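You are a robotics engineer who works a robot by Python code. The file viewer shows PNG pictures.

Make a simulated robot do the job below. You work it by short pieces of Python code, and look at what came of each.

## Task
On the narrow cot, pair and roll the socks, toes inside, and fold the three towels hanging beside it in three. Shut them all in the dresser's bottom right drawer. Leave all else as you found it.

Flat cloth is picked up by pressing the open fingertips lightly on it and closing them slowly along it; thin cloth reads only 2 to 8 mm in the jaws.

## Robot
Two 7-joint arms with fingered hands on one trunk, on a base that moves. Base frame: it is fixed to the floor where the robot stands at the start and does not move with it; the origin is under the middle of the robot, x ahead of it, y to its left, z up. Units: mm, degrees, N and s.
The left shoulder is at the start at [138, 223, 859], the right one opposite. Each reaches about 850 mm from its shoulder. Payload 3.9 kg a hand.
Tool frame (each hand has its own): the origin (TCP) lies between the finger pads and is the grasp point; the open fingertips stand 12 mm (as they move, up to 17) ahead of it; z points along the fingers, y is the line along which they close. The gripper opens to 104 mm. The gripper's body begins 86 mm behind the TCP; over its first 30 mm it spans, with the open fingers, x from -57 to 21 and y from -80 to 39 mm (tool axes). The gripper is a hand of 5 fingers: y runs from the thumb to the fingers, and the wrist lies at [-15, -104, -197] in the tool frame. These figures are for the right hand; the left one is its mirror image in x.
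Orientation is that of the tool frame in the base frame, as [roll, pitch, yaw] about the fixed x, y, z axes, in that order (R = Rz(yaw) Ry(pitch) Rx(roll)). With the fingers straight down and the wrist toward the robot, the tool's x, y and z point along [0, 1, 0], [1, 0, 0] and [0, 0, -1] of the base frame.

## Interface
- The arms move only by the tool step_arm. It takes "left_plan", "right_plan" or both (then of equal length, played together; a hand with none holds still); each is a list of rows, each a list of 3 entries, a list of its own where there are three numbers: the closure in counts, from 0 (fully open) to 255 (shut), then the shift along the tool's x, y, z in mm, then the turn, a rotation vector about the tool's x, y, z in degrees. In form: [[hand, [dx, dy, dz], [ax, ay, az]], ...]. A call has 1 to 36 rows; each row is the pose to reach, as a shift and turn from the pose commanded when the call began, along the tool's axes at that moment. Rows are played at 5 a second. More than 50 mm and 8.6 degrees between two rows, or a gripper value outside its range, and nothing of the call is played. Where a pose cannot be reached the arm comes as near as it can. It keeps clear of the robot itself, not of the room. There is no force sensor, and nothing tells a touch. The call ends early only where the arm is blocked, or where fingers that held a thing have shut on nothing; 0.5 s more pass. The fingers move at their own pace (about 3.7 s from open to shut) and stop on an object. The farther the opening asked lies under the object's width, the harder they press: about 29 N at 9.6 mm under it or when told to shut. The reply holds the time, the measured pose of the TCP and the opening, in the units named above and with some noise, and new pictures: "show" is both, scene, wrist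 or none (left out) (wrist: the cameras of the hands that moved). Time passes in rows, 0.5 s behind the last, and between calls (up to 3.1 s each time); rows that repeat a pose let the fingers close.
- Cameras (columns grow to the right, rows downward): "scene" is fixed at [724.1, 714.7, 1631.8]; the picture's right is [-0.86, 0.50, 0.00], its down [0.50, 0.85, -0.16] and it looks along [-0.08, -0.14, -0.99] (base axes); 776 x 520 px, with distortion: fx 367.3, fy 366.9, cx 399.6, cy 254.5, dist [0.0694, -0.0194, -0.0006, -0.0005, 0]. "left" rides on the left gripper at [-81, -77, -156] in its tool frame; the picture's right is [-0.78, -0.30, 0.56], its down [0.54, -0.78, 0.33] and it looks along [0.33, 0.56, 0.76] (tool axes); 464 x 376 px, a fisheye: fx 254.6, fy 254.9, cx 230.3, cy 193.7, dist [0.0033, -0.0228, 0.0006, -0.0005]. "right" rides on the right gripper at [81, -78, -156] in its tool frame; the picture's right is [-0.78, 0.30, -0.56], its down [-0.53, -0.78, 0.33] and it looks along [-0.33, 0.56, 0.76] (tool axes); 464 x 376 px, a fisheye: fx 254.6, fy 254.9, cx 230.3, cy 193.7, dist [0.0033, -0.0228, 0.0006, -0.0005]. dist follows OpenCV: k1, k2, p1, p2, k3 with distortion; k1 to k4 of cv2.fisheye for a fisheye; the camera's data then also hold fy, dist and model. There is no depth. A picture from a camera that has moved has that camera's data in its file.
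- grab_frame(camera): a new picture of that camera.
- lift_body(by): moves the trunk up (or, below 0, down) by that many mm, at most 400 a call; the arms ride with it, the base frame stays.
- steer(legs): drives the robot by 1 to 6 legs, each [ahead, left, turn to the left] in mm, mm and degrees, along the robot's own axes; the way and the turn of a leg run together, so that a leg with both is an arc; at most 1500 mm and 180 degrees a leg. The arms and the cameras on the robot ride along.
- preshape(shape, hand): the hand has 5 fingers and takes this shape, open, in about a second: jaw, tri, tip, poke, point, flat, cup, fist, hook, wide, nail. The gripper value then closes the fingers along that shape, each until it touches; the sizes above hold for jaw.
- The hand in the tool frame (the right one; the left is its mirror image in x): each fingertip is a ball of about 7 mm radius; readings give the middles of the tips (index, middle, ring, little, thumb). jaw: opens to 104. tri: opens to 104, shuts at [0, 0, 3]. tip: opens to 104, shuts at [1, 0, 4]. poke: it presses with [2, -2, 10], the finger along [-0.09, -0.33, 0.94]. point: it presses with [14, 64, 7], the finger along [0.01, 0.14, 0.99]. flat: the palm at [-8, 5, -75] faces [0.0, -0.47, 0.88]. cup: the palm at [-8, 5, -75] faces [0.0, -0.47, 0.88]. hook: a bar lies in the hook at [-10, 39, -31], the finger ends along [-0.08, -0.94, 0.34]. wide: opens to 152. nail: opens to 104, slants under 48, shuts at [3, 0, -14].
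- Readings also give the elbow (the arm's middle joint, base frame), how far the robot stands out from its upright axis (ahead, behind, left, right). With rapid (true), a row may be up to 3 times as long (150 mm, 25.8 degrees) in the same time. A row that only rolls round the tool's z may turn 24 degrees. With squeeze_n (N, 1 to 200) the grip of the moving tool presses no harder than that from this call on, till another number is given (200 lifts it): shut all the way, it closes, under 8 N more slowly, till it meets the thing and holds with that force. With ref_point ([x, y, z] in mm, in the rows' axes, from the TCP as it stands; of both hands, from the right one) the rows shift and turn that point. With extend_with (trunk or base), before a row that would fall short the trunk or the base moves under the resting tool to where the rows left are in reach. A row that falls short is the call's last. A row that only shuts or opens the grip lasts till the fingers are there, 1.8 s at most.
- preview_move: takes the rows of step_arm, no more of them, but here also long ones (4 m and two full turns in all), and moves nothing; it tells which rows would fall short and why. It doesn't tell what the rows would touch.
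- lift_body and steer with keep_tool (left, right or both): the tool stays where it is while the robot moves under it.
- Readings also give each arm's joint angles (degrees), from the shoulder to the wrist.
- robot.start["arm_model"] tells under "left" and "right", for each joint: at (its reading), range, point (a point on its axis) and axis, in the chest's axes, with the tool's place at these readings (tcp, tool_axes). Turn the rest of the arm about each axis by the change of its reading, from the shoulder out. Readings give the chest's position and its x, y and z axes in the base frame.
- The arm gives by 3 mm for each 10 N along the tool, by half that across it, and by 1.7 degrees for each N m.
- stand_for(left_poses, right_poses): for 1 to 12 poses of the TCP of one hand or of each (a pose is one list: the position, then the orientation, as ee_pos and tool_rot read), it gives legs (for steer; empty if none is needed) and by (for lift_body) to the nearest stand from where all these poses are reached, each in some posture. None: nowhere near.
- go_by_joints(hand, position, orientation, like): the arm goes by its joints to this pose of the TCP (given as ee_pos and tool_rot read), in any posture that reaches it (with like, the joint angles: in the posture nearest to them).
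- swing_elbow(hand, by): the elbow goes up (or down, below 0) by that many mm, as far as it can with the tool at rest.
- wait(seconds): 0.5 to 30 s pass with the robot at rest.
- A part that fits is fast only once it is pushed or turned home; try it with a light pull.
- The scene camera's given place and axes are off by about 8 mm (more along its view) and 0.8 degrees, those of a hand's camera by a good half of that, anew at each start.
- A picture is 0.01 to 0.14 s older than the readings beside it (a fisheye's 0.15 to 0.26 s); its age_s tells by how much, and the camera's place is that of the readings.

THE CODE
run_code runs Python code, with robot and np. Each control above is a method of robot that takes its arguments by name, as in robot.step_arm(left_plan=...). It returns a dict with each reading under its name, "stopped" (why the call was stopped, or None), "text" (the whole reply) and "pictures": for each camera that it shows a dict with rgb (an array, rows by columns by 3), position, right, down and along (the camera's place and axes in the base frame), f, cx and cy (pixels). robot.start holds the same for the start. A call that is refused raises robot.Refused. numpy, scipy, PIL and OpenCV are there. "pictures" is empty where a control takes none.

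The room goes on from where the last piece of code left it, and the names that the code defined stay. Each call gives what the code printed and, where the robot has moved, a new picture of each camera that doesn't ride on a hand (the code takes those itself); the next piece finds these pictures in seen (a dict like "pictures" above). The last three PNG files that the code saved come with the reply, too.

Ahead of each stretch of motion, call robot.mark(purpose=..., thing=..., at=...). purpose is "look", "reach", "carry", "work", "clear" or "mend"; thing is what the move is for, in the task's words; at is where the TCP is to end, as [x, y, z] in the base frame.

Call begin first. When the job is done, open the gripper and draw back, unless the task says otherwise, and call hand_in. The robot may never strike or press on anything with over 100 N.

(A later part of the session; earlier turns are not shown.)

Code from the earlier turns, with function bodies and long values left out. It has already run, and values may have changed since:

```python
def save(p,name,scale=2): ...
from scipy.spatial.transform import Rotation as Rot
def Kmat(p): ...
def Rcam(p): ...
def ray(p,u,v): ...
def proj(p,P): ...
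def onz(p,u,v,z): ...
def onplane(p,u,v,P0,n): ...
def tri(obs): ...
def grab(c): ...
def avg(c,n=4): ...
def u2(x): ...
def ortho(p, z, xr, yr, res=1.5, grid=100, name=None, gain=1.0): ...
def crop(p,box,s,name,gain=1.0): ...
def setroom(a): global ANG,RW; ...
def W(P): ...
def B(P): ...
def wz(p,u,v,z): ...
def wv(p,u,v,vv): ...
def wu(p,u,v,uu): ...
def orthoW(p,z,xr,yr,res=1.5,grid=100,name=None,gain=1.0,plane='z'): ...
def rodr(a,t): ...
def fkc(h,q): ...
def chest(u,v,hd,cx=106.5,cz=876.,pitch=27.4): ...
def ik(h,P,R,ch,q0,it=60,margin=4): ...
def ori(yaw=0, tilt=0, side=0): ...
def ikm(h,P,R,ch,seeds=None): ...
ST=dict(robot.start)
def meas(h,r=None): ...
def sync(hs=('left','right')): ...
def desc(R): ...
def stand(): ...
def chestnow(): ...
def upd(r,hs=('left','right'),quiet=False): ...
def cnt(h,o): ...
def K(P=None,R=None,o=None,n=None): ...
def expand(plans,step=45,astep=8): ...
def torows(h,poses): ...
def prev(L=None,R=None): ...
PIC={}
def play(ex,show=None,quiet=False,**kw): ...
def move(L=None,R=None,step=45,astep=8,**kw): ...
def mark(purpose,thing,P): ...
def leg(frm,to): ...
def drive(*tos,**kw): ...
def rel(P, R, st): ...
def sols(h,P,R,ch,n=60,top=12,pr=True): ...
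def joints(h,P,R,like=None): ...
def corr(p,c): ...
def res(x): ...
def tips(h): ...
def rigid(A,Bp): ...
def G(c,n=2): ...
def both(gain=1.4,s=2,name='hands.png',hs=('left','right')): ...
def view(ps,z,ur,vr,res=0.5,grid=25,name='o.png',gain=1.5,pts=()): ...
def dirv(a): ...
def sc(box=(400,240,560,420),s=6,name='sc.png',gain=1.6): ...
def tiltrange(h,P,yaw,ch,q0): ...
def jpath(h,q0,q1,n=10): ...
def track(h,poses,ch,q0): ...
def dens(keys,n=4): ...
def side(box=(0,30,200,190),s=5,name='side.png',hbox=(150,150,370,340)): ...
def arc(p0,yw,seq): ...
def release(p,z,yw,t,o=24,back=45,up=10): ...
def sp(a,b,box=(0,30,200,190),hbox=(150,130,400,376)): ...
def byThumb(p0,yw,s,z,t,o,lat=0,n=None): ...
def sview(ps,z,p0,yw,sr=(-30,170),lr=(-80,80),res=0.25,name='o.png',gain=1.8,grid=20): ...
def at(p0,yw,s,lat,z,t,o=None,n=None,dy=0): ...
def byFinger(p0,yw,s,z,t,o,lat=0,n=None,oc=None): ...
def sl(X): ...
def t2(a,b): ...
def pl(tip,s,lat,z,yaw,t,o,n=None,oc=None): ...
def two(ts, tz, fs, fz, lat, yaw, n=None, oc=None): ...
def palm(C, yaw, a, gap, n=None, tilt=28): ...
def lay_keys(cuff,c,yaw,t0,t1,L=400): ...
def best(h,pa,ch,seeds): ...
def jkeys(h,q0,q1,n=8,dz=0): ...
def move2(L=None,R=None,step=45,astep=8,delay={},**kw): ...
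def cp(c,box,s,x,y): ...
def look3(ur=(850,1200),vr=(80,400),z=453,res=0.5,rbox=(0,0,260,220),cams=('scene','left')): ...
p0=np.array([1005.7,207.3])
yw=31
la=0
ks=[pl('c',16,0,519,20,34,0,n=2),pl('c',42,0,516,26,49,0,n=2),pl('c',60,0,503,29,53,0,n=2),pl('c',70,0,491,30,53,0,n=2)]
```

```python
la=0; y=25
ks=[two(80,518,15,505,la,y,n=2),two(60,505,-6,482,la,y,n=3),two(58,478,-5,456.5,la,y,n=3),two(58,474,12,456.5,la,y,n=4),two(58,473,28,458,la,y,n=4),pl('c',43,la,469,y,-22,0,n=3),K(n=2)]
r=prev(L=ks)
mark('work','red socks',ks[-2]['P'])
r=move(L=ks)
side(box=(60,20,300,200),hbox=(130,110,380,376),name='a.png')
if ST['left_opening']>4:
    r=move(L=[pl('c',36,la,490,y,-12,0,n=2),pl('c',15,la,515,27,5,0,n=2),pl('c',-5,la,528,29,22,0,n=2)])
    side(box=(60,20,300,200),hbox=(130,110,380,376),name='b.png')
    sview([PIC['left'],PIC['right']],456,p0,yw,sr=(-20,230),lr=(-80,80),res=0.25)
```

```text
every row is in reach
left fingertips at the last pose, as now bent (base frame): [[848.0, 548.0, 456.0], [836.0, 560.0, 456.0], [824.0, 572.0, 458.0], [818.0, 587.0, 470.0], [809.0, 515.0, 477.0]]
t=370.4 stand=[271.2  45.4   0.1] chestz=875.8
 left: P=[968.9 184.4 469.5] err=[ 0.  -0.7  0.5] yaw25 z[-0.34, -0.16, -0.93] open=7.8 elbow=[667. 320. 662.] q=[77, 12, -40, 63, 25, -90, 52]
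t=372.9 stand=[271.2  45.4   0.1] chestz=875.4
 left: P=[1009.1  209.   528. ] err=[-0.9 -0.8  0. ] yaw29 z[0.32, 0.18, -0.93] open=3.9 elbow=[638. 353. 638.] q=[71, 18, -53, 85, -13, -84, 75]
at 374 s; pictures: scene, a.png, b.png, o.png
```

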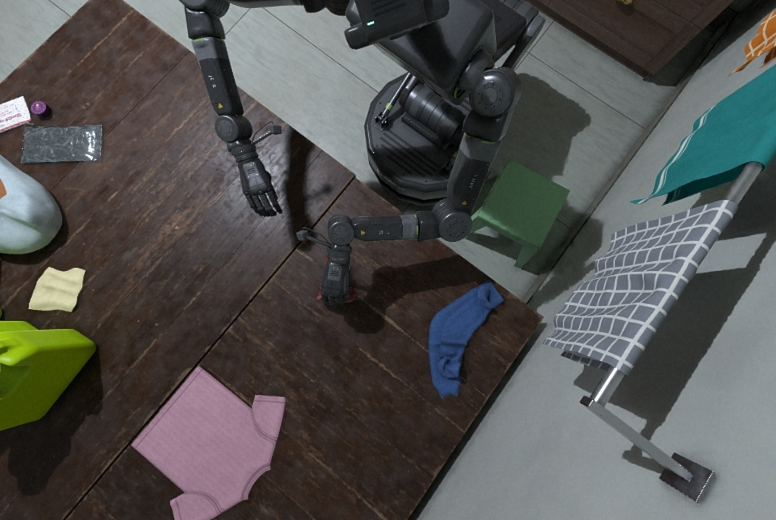

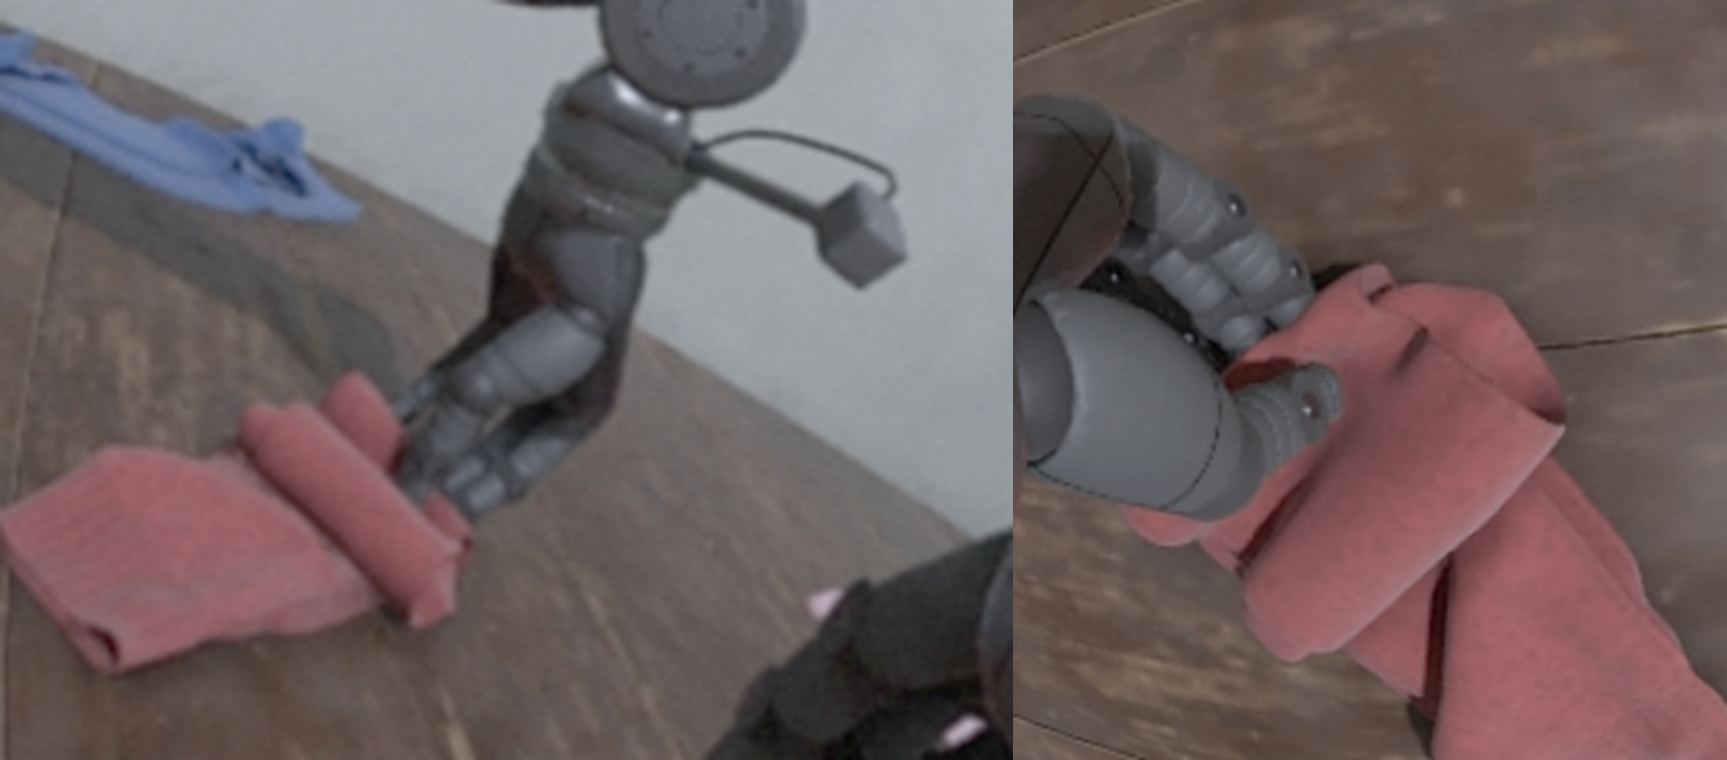

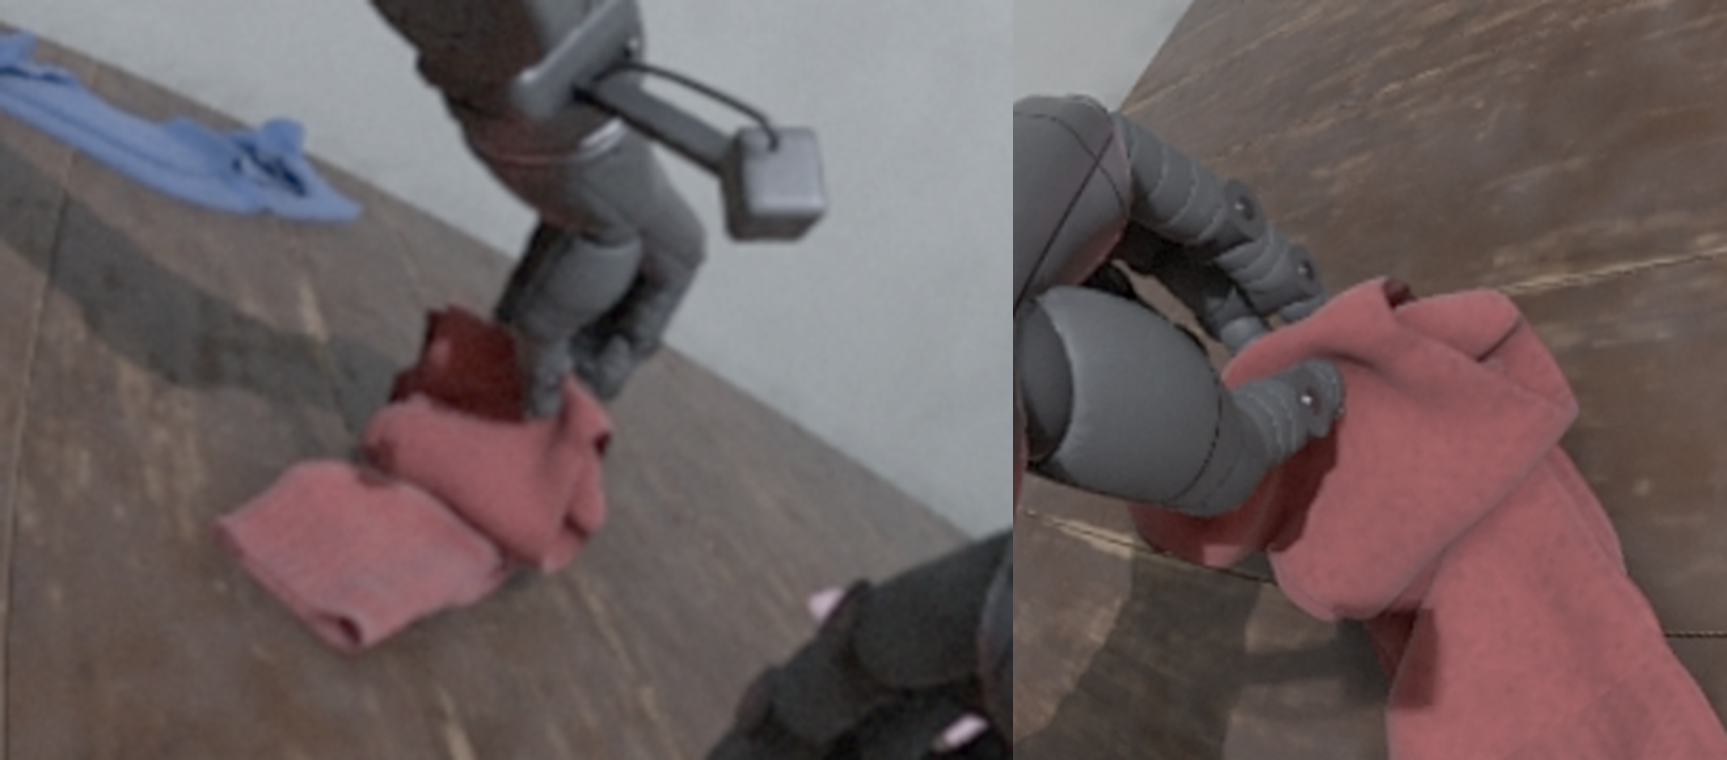

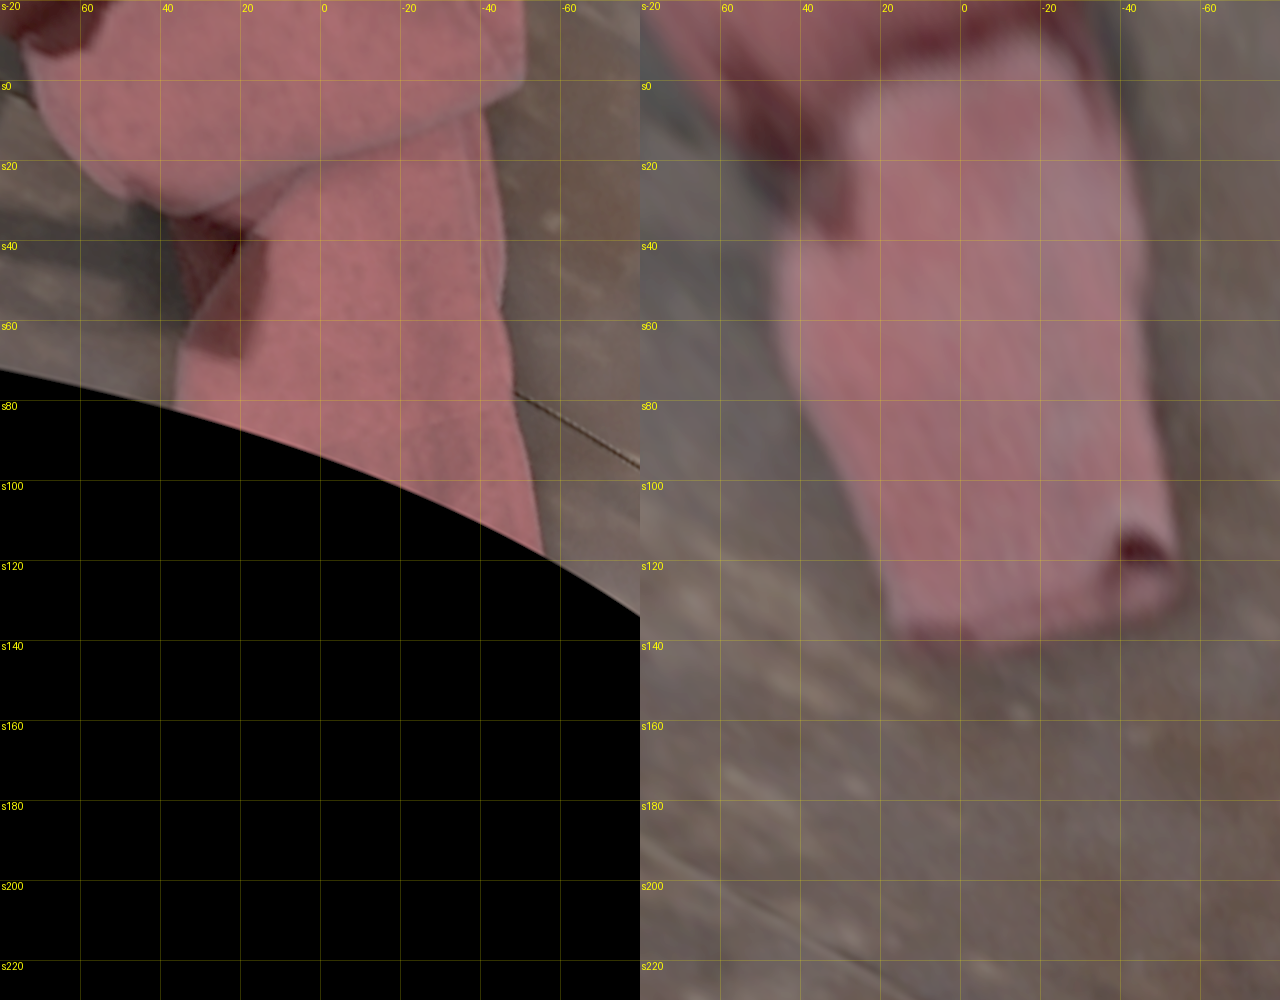

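```python
y=33
ks=[pl('c',25,-4,536,31,38,0,n=2),pl('c',62,-10,527,y,50,0,n=2),pl('c',90,-15,507,y,54,0,n=2),pl('c',102,-17,493,y,54,0,n=2)]
ks2=[two(122,480,98,500,-17,y,n=2),two(140,484,102,496,-17,y,n=3),two(152,494,102,486,-17,y,n=3),two(152,496,101,477,-17,y,n=2)]
r=prev(L=ks+ks2)
mark('work','red socks',ks[-1]['P'])
r=move(L=ks)
side(box=(40,20,280,200),hbox=(130,110,380,376),name='a.png')
r=move(L=ks2)
side(box=(40,20,280,200),hbox=(130,110,380,376),name='b.png')
sview([PIC['left'],G('scene',4)],470,p0,yw,sr=(-20,200),lr=(-90,70),res=0.25)
```

```text
every row is in reach
left fingertips at the last pose, as now bent (base frame): [[804.0, 461.0, 482.0], [788.0, 473.0, 482.0], [772.0, 478.0, 489.0], [763.0, 490.0, 500.0], [791.0, 452.0, 491.0]]
t=377.2 stand=[271.2  45.4   0.1] chestz=876.3
 left: P=[926.7 140.3 493.1] err=[-0.3  0.2  0.1] yaw33 z[0.68, 0.44, -0.59] open=3.9 elbow=[597. 298. 590.] q=[61, 9, -75, 78, -55, -98, 99]
t=380.7 stand=[271.2  45.4   0.1] chestz=876.0
 left: P=[906.8 127.7 490. ] err=[-0.2 -0.5  0.2] yaw33 z[-0.28, -0.18, -0.94] open=39.0 elbow=[639. 302. 626.] q=[69, 8, -40, 82, 15, -104, 68]
at 381 s; pictures: scene, a.png, b.png, o.png
```

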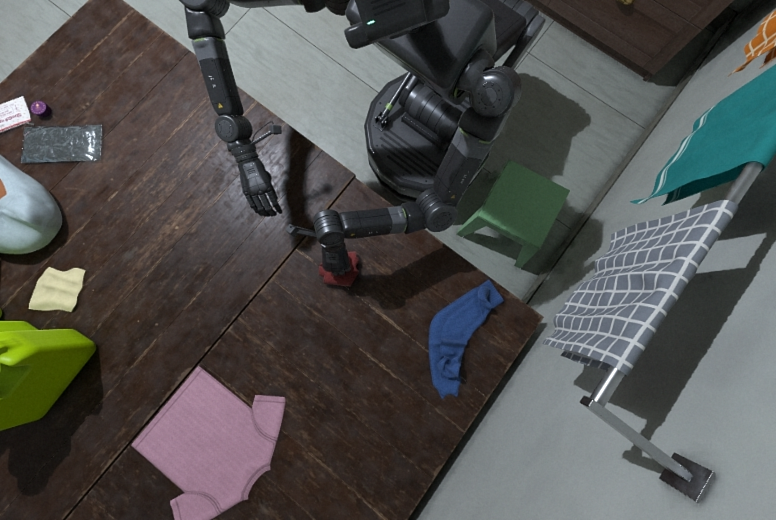

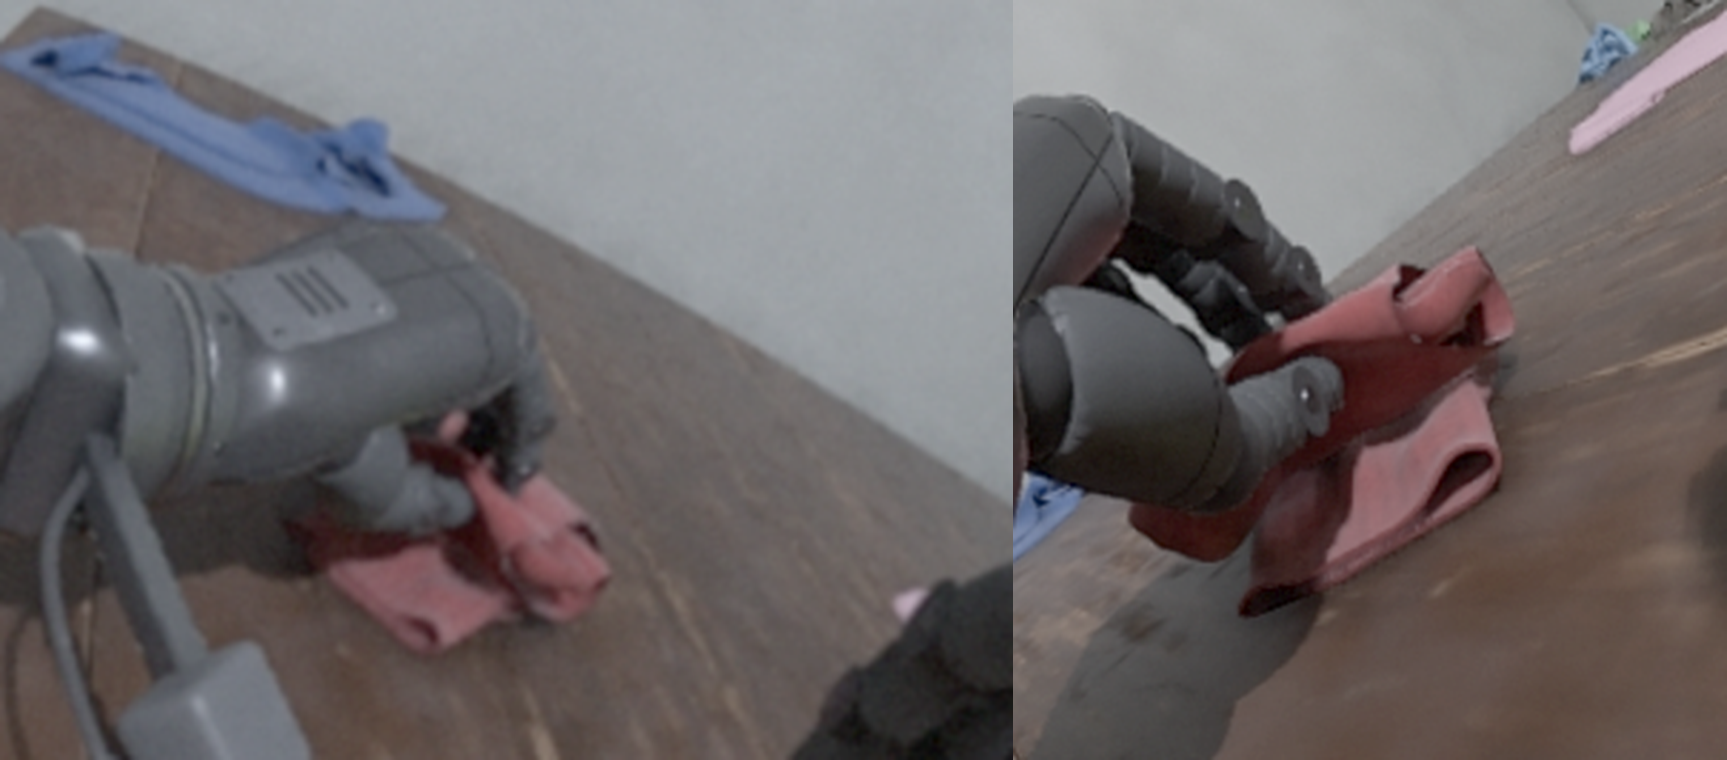

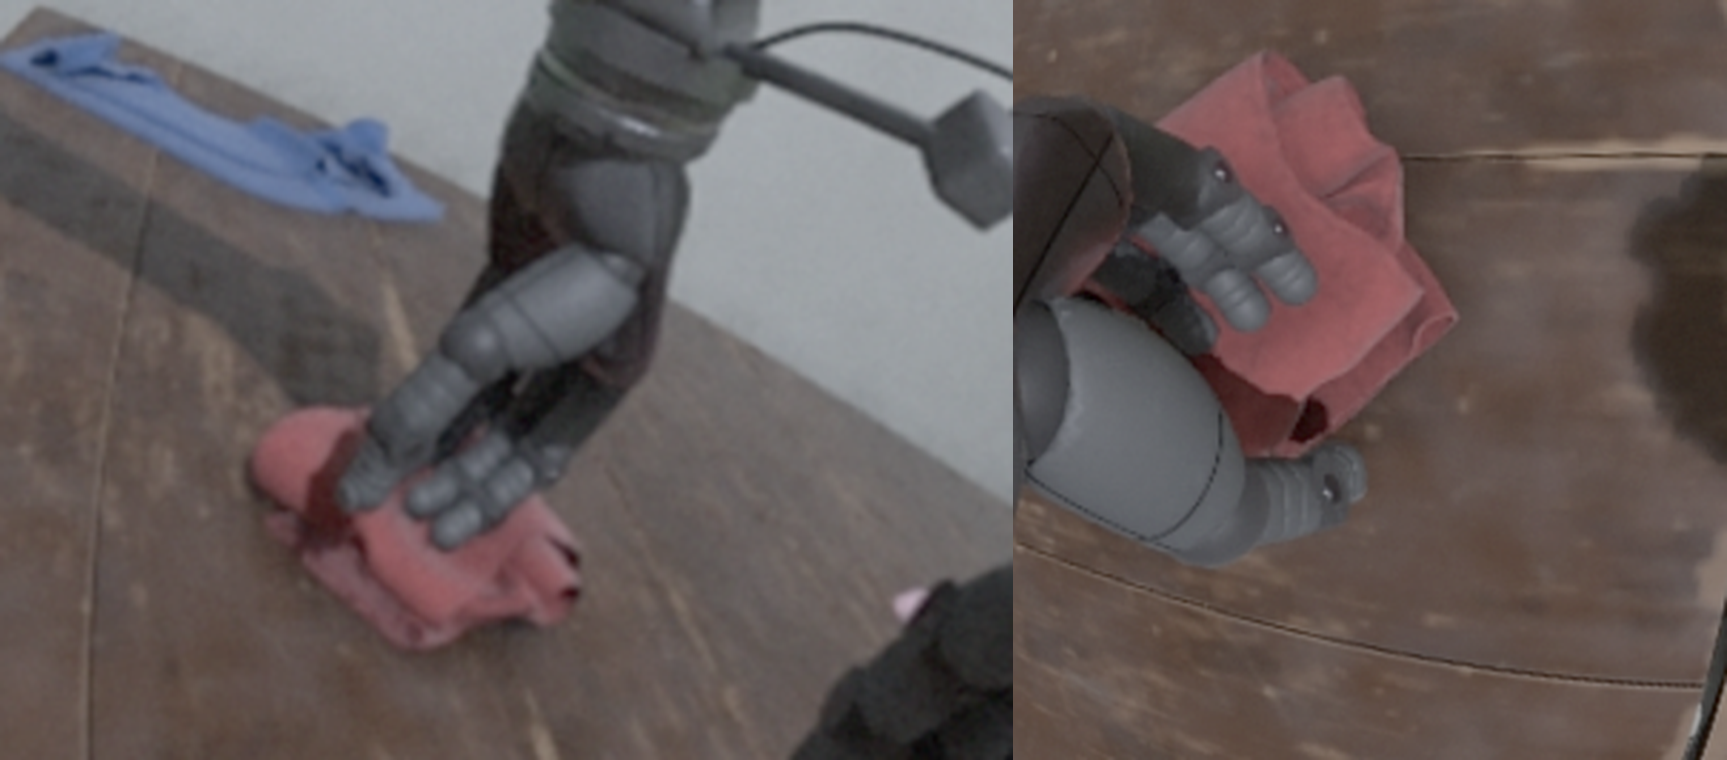

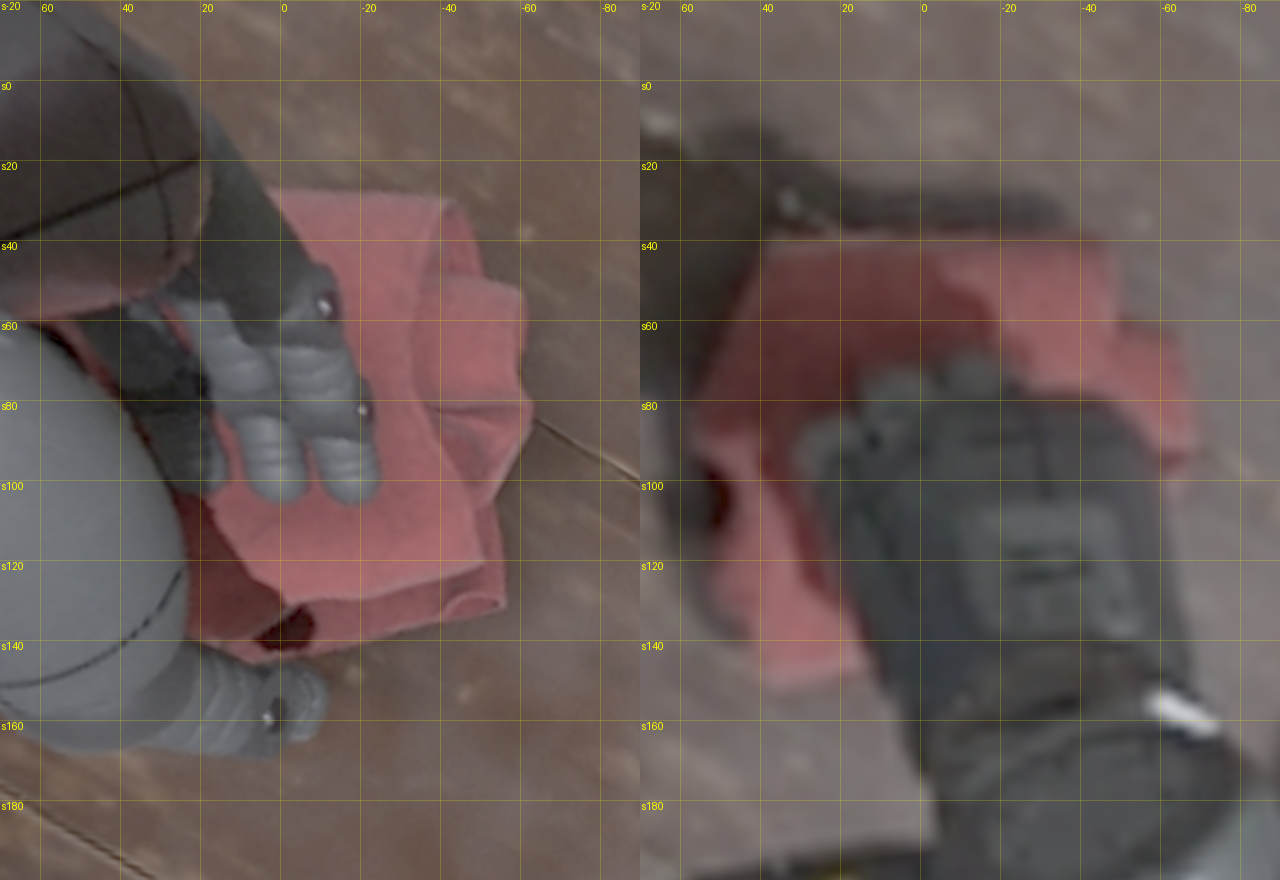

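```python
mark('clear','red socks',(915,200,570))
r=move(L=[K((912,135,540),ori(32,-10),46),K((915,230,575),ori(30,-5),56)])
mark('reach','blue socks',(985,615,560))
r=drive((342,46,0))
ksL=[K((985,440,590),ori(30,-3),62),K((975,600,560),ori(33,-3),62)]
ksR=[K((960,40,590),ori(64,28)),K((945,215,600),ori(70,28))]
r=prev(L=ksL,R=ksR)
print(track('left',[(k['P'],k['R']) for k in ksL],chestnow(),ST['left_joint angles'])[:3])
for c in ('left','right','scene'): PIC[c]=G(c,4)
view([PIC['scene']],455,(650,1100),(50,760),res=0.6,grid=50)
```

```text
t=382.9 stand=[271.2  45.4   0.1] chestz=876.0
 left: P=[915.  230.2 574.8] err=[ 0.   0.2 -0.2] yaw30 z[-0.08, -0.04, -1.0] open=54.5 elbow=[635. 397. 659.] q=[73, 26, -42, 102, 19, -106, 66]
t=384.5 stand=[343.3  43.6   0.1] chestz=876.1
 left: P=[985.1 229.9 574.9] err=[0. 0. 0.] yaw30 z[-0.07, -0.04, -1.0] open=54.5 elbow=[706. 398. 659.] q=[73, 26, -42, 102, 19, -107, 67]
 right: P=[969.2 -90.3 560.2] err=[0. 0. 0.] yaw58 z[0.25, 0.4, -0.88] open=45.1 elbow=[ 685. -435.  833.] q=[112, 54, -115, 99, 8, 10, 68]
every row is in reach
left fingertips at the last pose, as now bent (base frame): [[703.0, 947.0, 554.0], [689.0, 957.0, 554.0], [676.0, 966.0, 558.0], [665.0, 978.0, 570.0], [658.0, 893.0, 559.0]]
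right fingertips at the last pose, as now bent (base frame): [[787.0, 584.0, 611.0], [804.0, 584.0, 611.0], [821.0, 584.0, 614.0], [837.0, 581.0, 627.0], [796.0, 529.0, 583.0]]
(0, 26, 545)
at 385 s; pictures: scene, o.png
```

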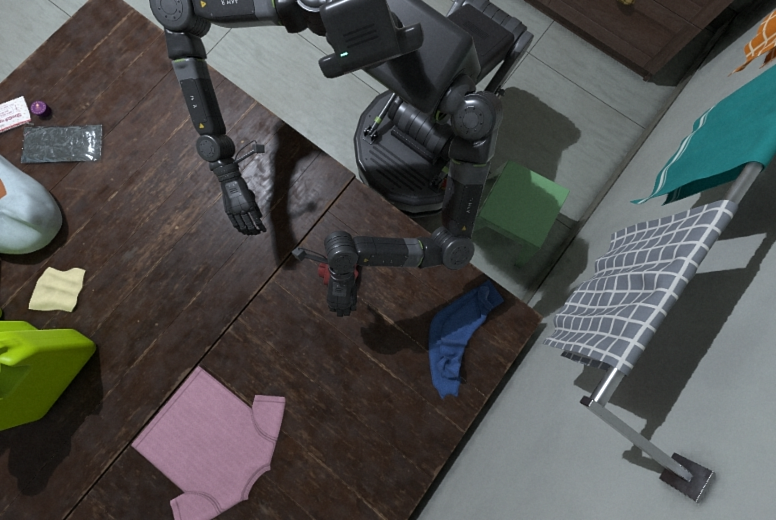

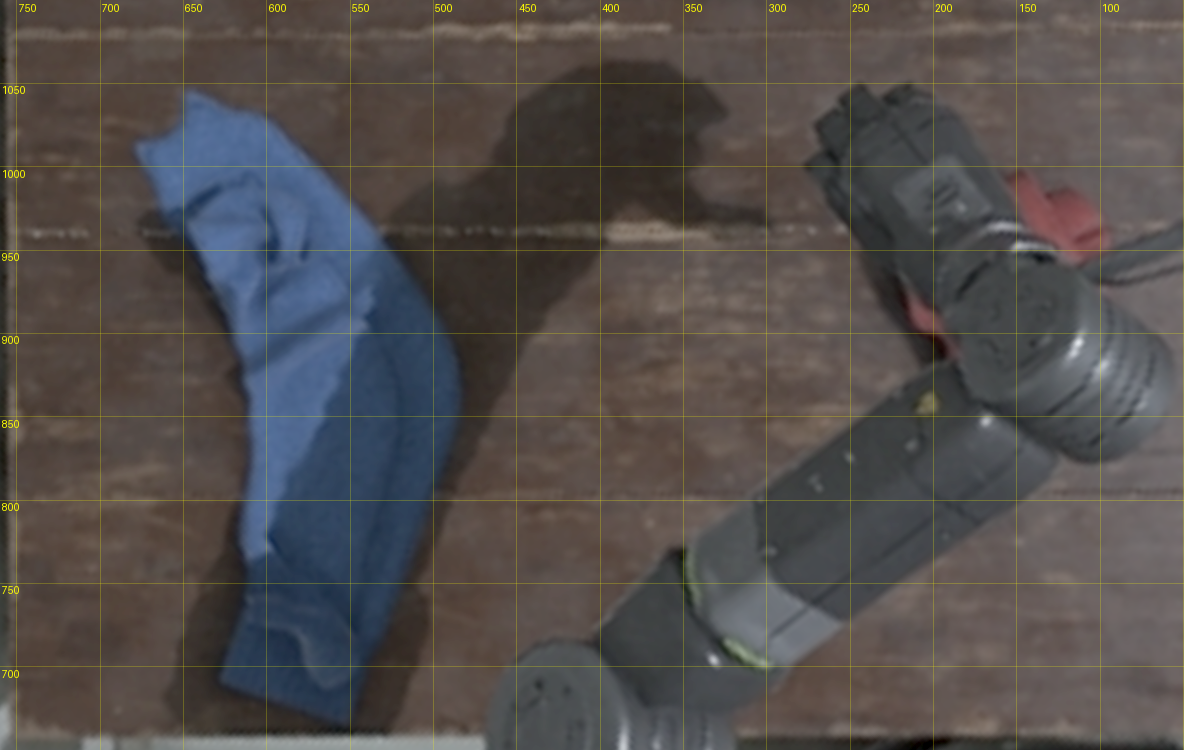

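```python
ksL=[K((990,440,585),ori(30,-3),66),K((985,620,545),ori(35,-3),76)]
r=move2(L=ksL,R=ksR,delay={'right':3})
p0=np.array([1029.,665.]); yw=38; d_=dirv(yw)
for c in ('left','right','scene'): PIC[c]=G(c,5)
sview([PIC['left'],PIC['right']],455,p0,yw,sr=(-30,220),lr=(-80,80),res=0.25)
both()
```

```text
t=387.6 stand=[343.3  43.6   0.1] chestz=875.9
 left: P=[985.1 619.4 545.1] err=[ 0.1 -0.6  0.1] yaw35 z[-0.04, -0.03, -1.0] open=75.5 elbow=[597. 540. 719.] q=[61, 58, -20, 74, 41, -69, 34]
 right: P=[944.6 216.1 599.5] err=[-0.4  1.1 -0.5] yaw70 z[0.16, 0.44, -0.88] open=45.2 elbow=[ 806. -230.  846.] q=[116, 12, -113, 88, 18, -6, 74]
at 388 s; pictures: scene, o.png, hands.png
```

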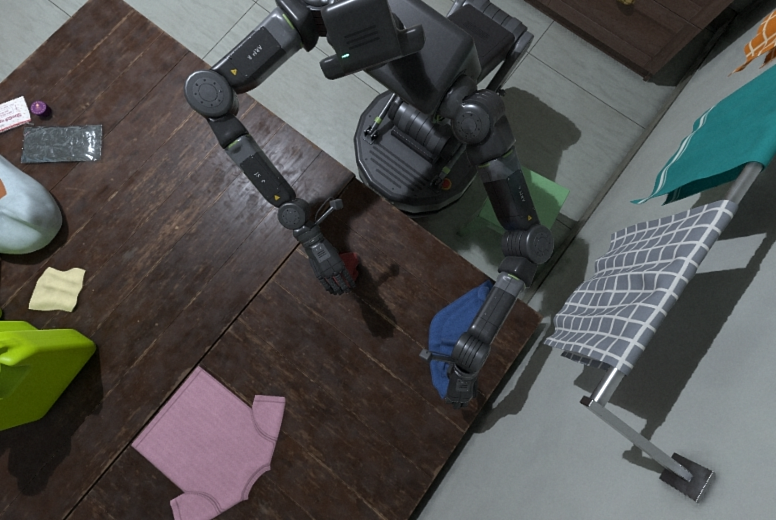

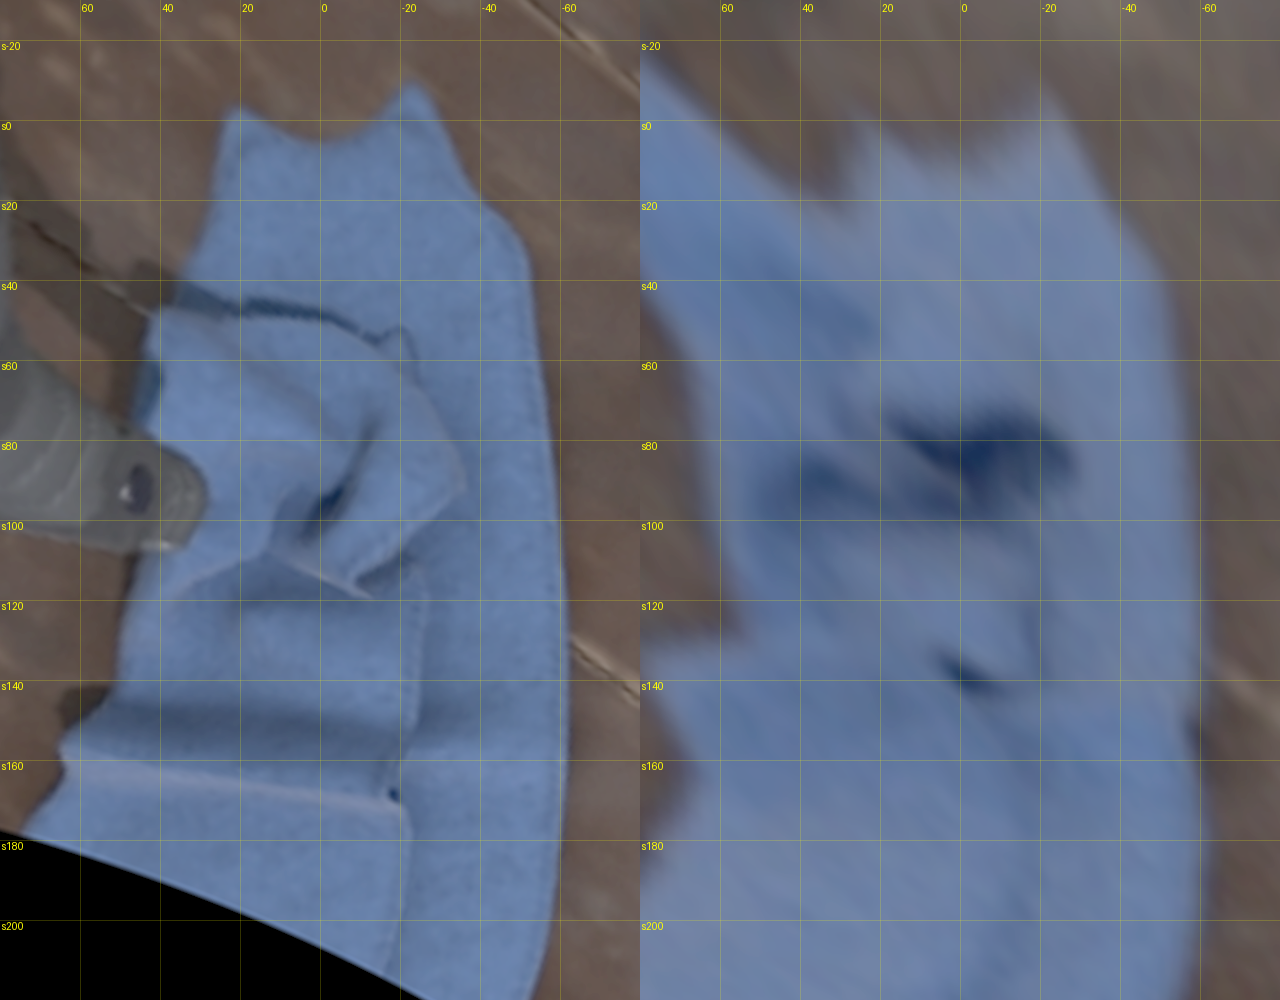

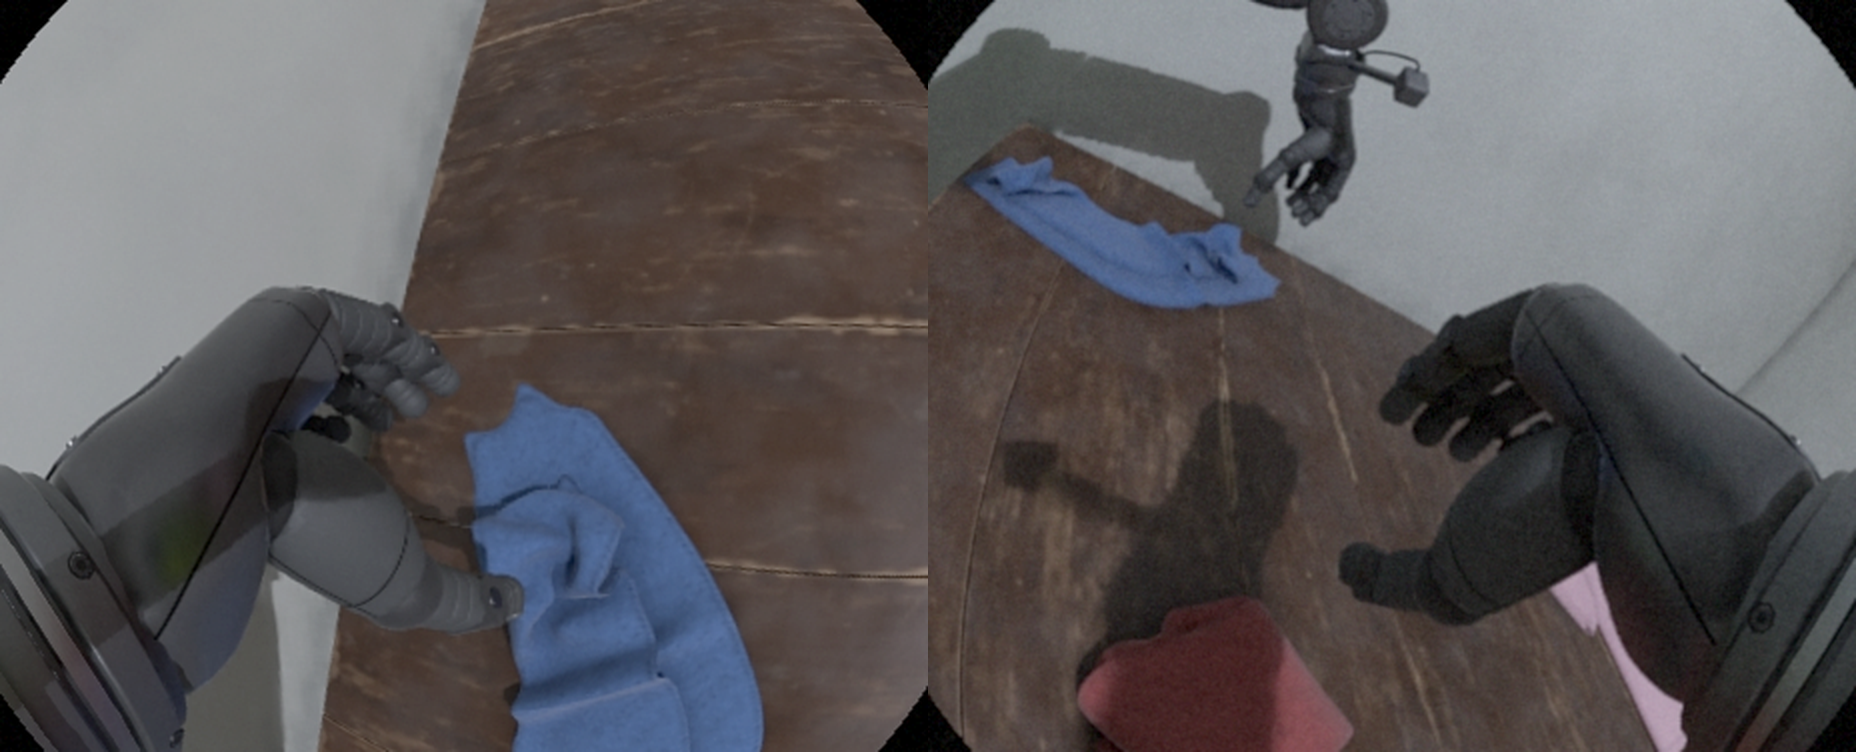

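```python
PIC['right']=G('right',12); PIC['left']=G('left',8)
crop(PIC['left'],(215,180,395,376),5,'a.png',1.3)
crop(PIC['right'],(10,65,190,165),9,'b.png',1.3)
```

```text
at 388 s; pictures: a.png, b.png
```

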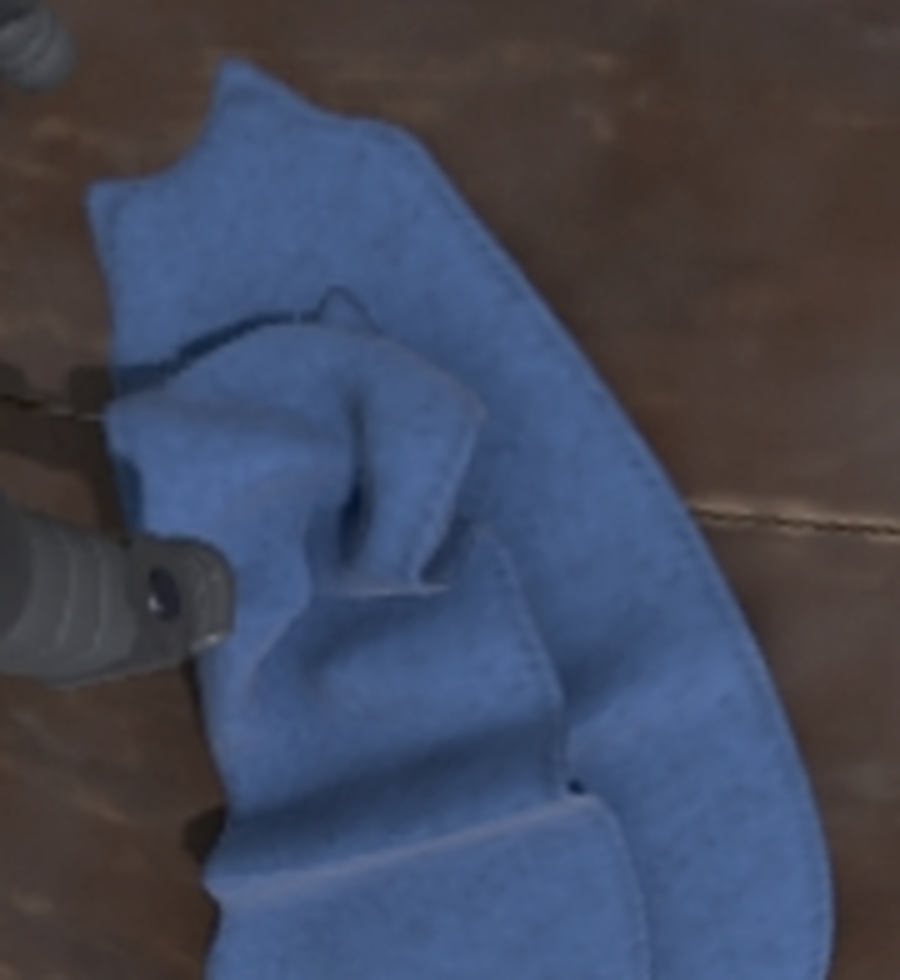

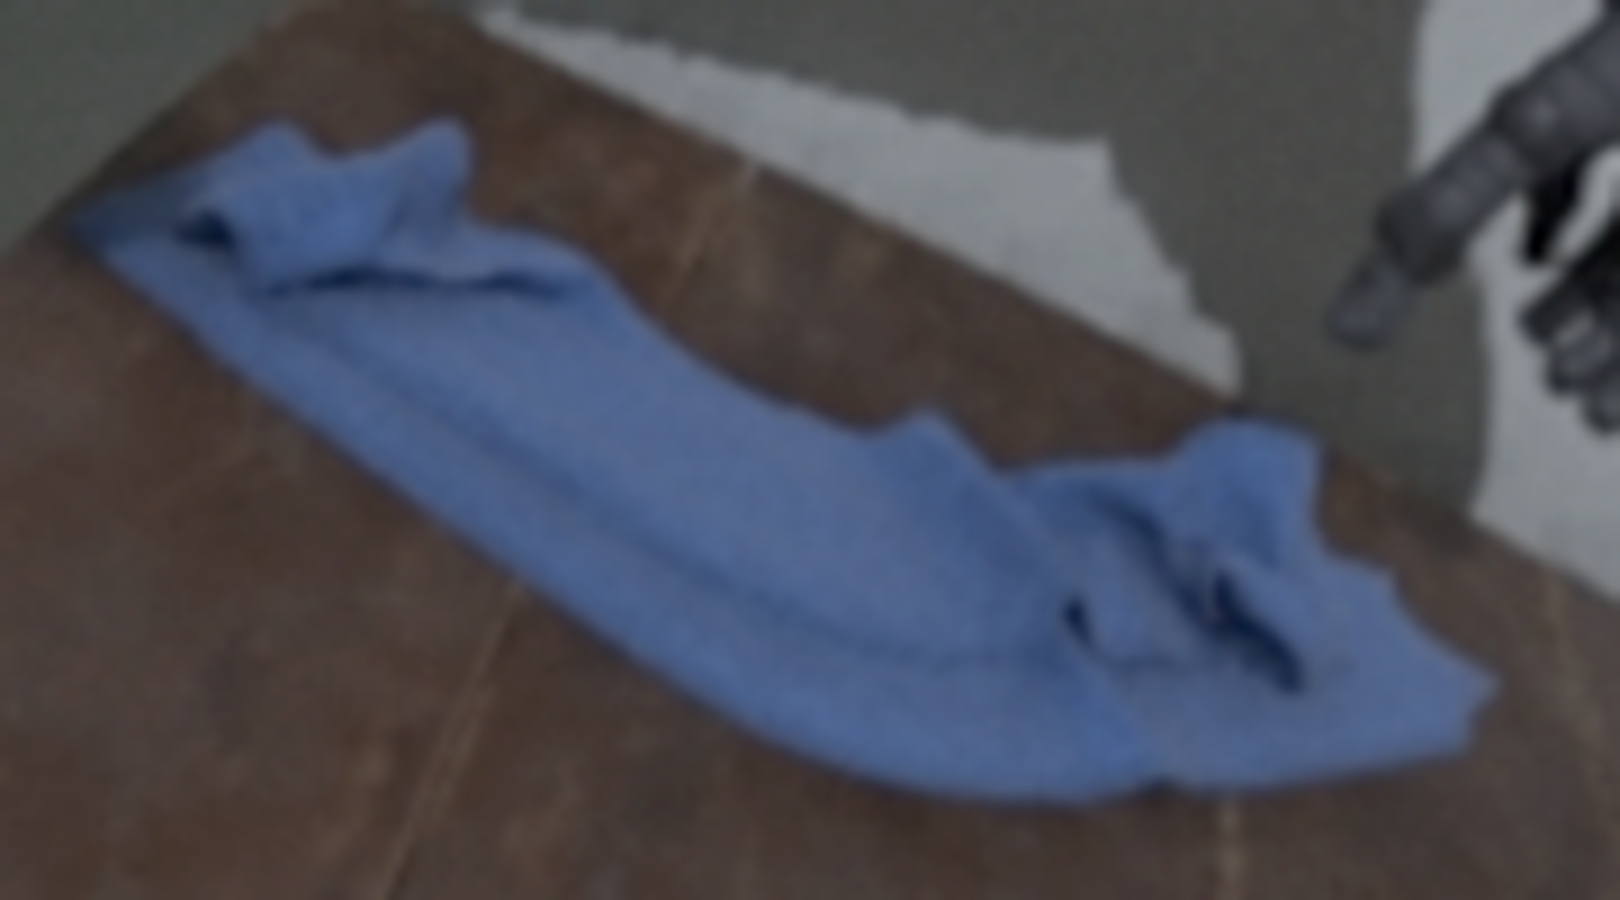

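```python
ks=[two(200,500,134,500,3,38),two(200,466,134,466,3,38,n=2),two(200,460,134,460,3,38,n=2),two(212,460,131,460,3,38,n=3)]
P1=ks[-1]['P'].copy(); print(P1)
tgt=np.array([925,345,P1[2]])
Rr=Rot.from_euler('z',-13,degrees=True).as_matrix()@ks[-1]['R']
ks+=[K(tgt,Rr,n=10),K(tgt+[0,0,12],n=1),K(tgt+[-30,15,70],ori(15,0),56)]
ksR=[K((950,60,600),ori(66,28))]
r=prev(L=ks)
if 'every row' in r['text']:
    mark('carry','blue socks',tgt)
    r=move2(L=ks,R=ksR,delay={'right':8})
    for c in ('left','right','scene'): PIC[c]=G(c,4)
    view([PIC['scene'],PIC['right']],455,(650,1150),(200,600),res=0.5,grid=50)
    both()
```

```text
[892.  561.8 463.5]
every row is in reach
left fingertips at the last pose, as now bent (base frame): [[734.0, 692.0, 530.0], [724.0, 705.0, 530.0], [713.0, 719.0, 534.0], [703.0, 729.0, 547.0], [658.0, 642.0, 531.0]]
t=393.3 stand=[343.3  43.6   0.1] chestz=875.6
 left: P=[894.9 359.9 534. ] err=[-0.1 -0.1  0.5] yaw15 z[0.0, -0.0, -1.0] open=54.9 elbow=[553. 531. 677.] q=[44, 55, -25, 122, 28, -81, 55]
 right: P=[949.9  61.1 600.1] err=[-0.1  1.1  0.1] yaw66 z[0.19, 0.43, -0.88] open=45.2 elbow=[ 758. -356.  858.] q=[119, 36, -116, 102, 16, 0, 70]
at 393 s; pictures: scene, o.png, hands.png
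```

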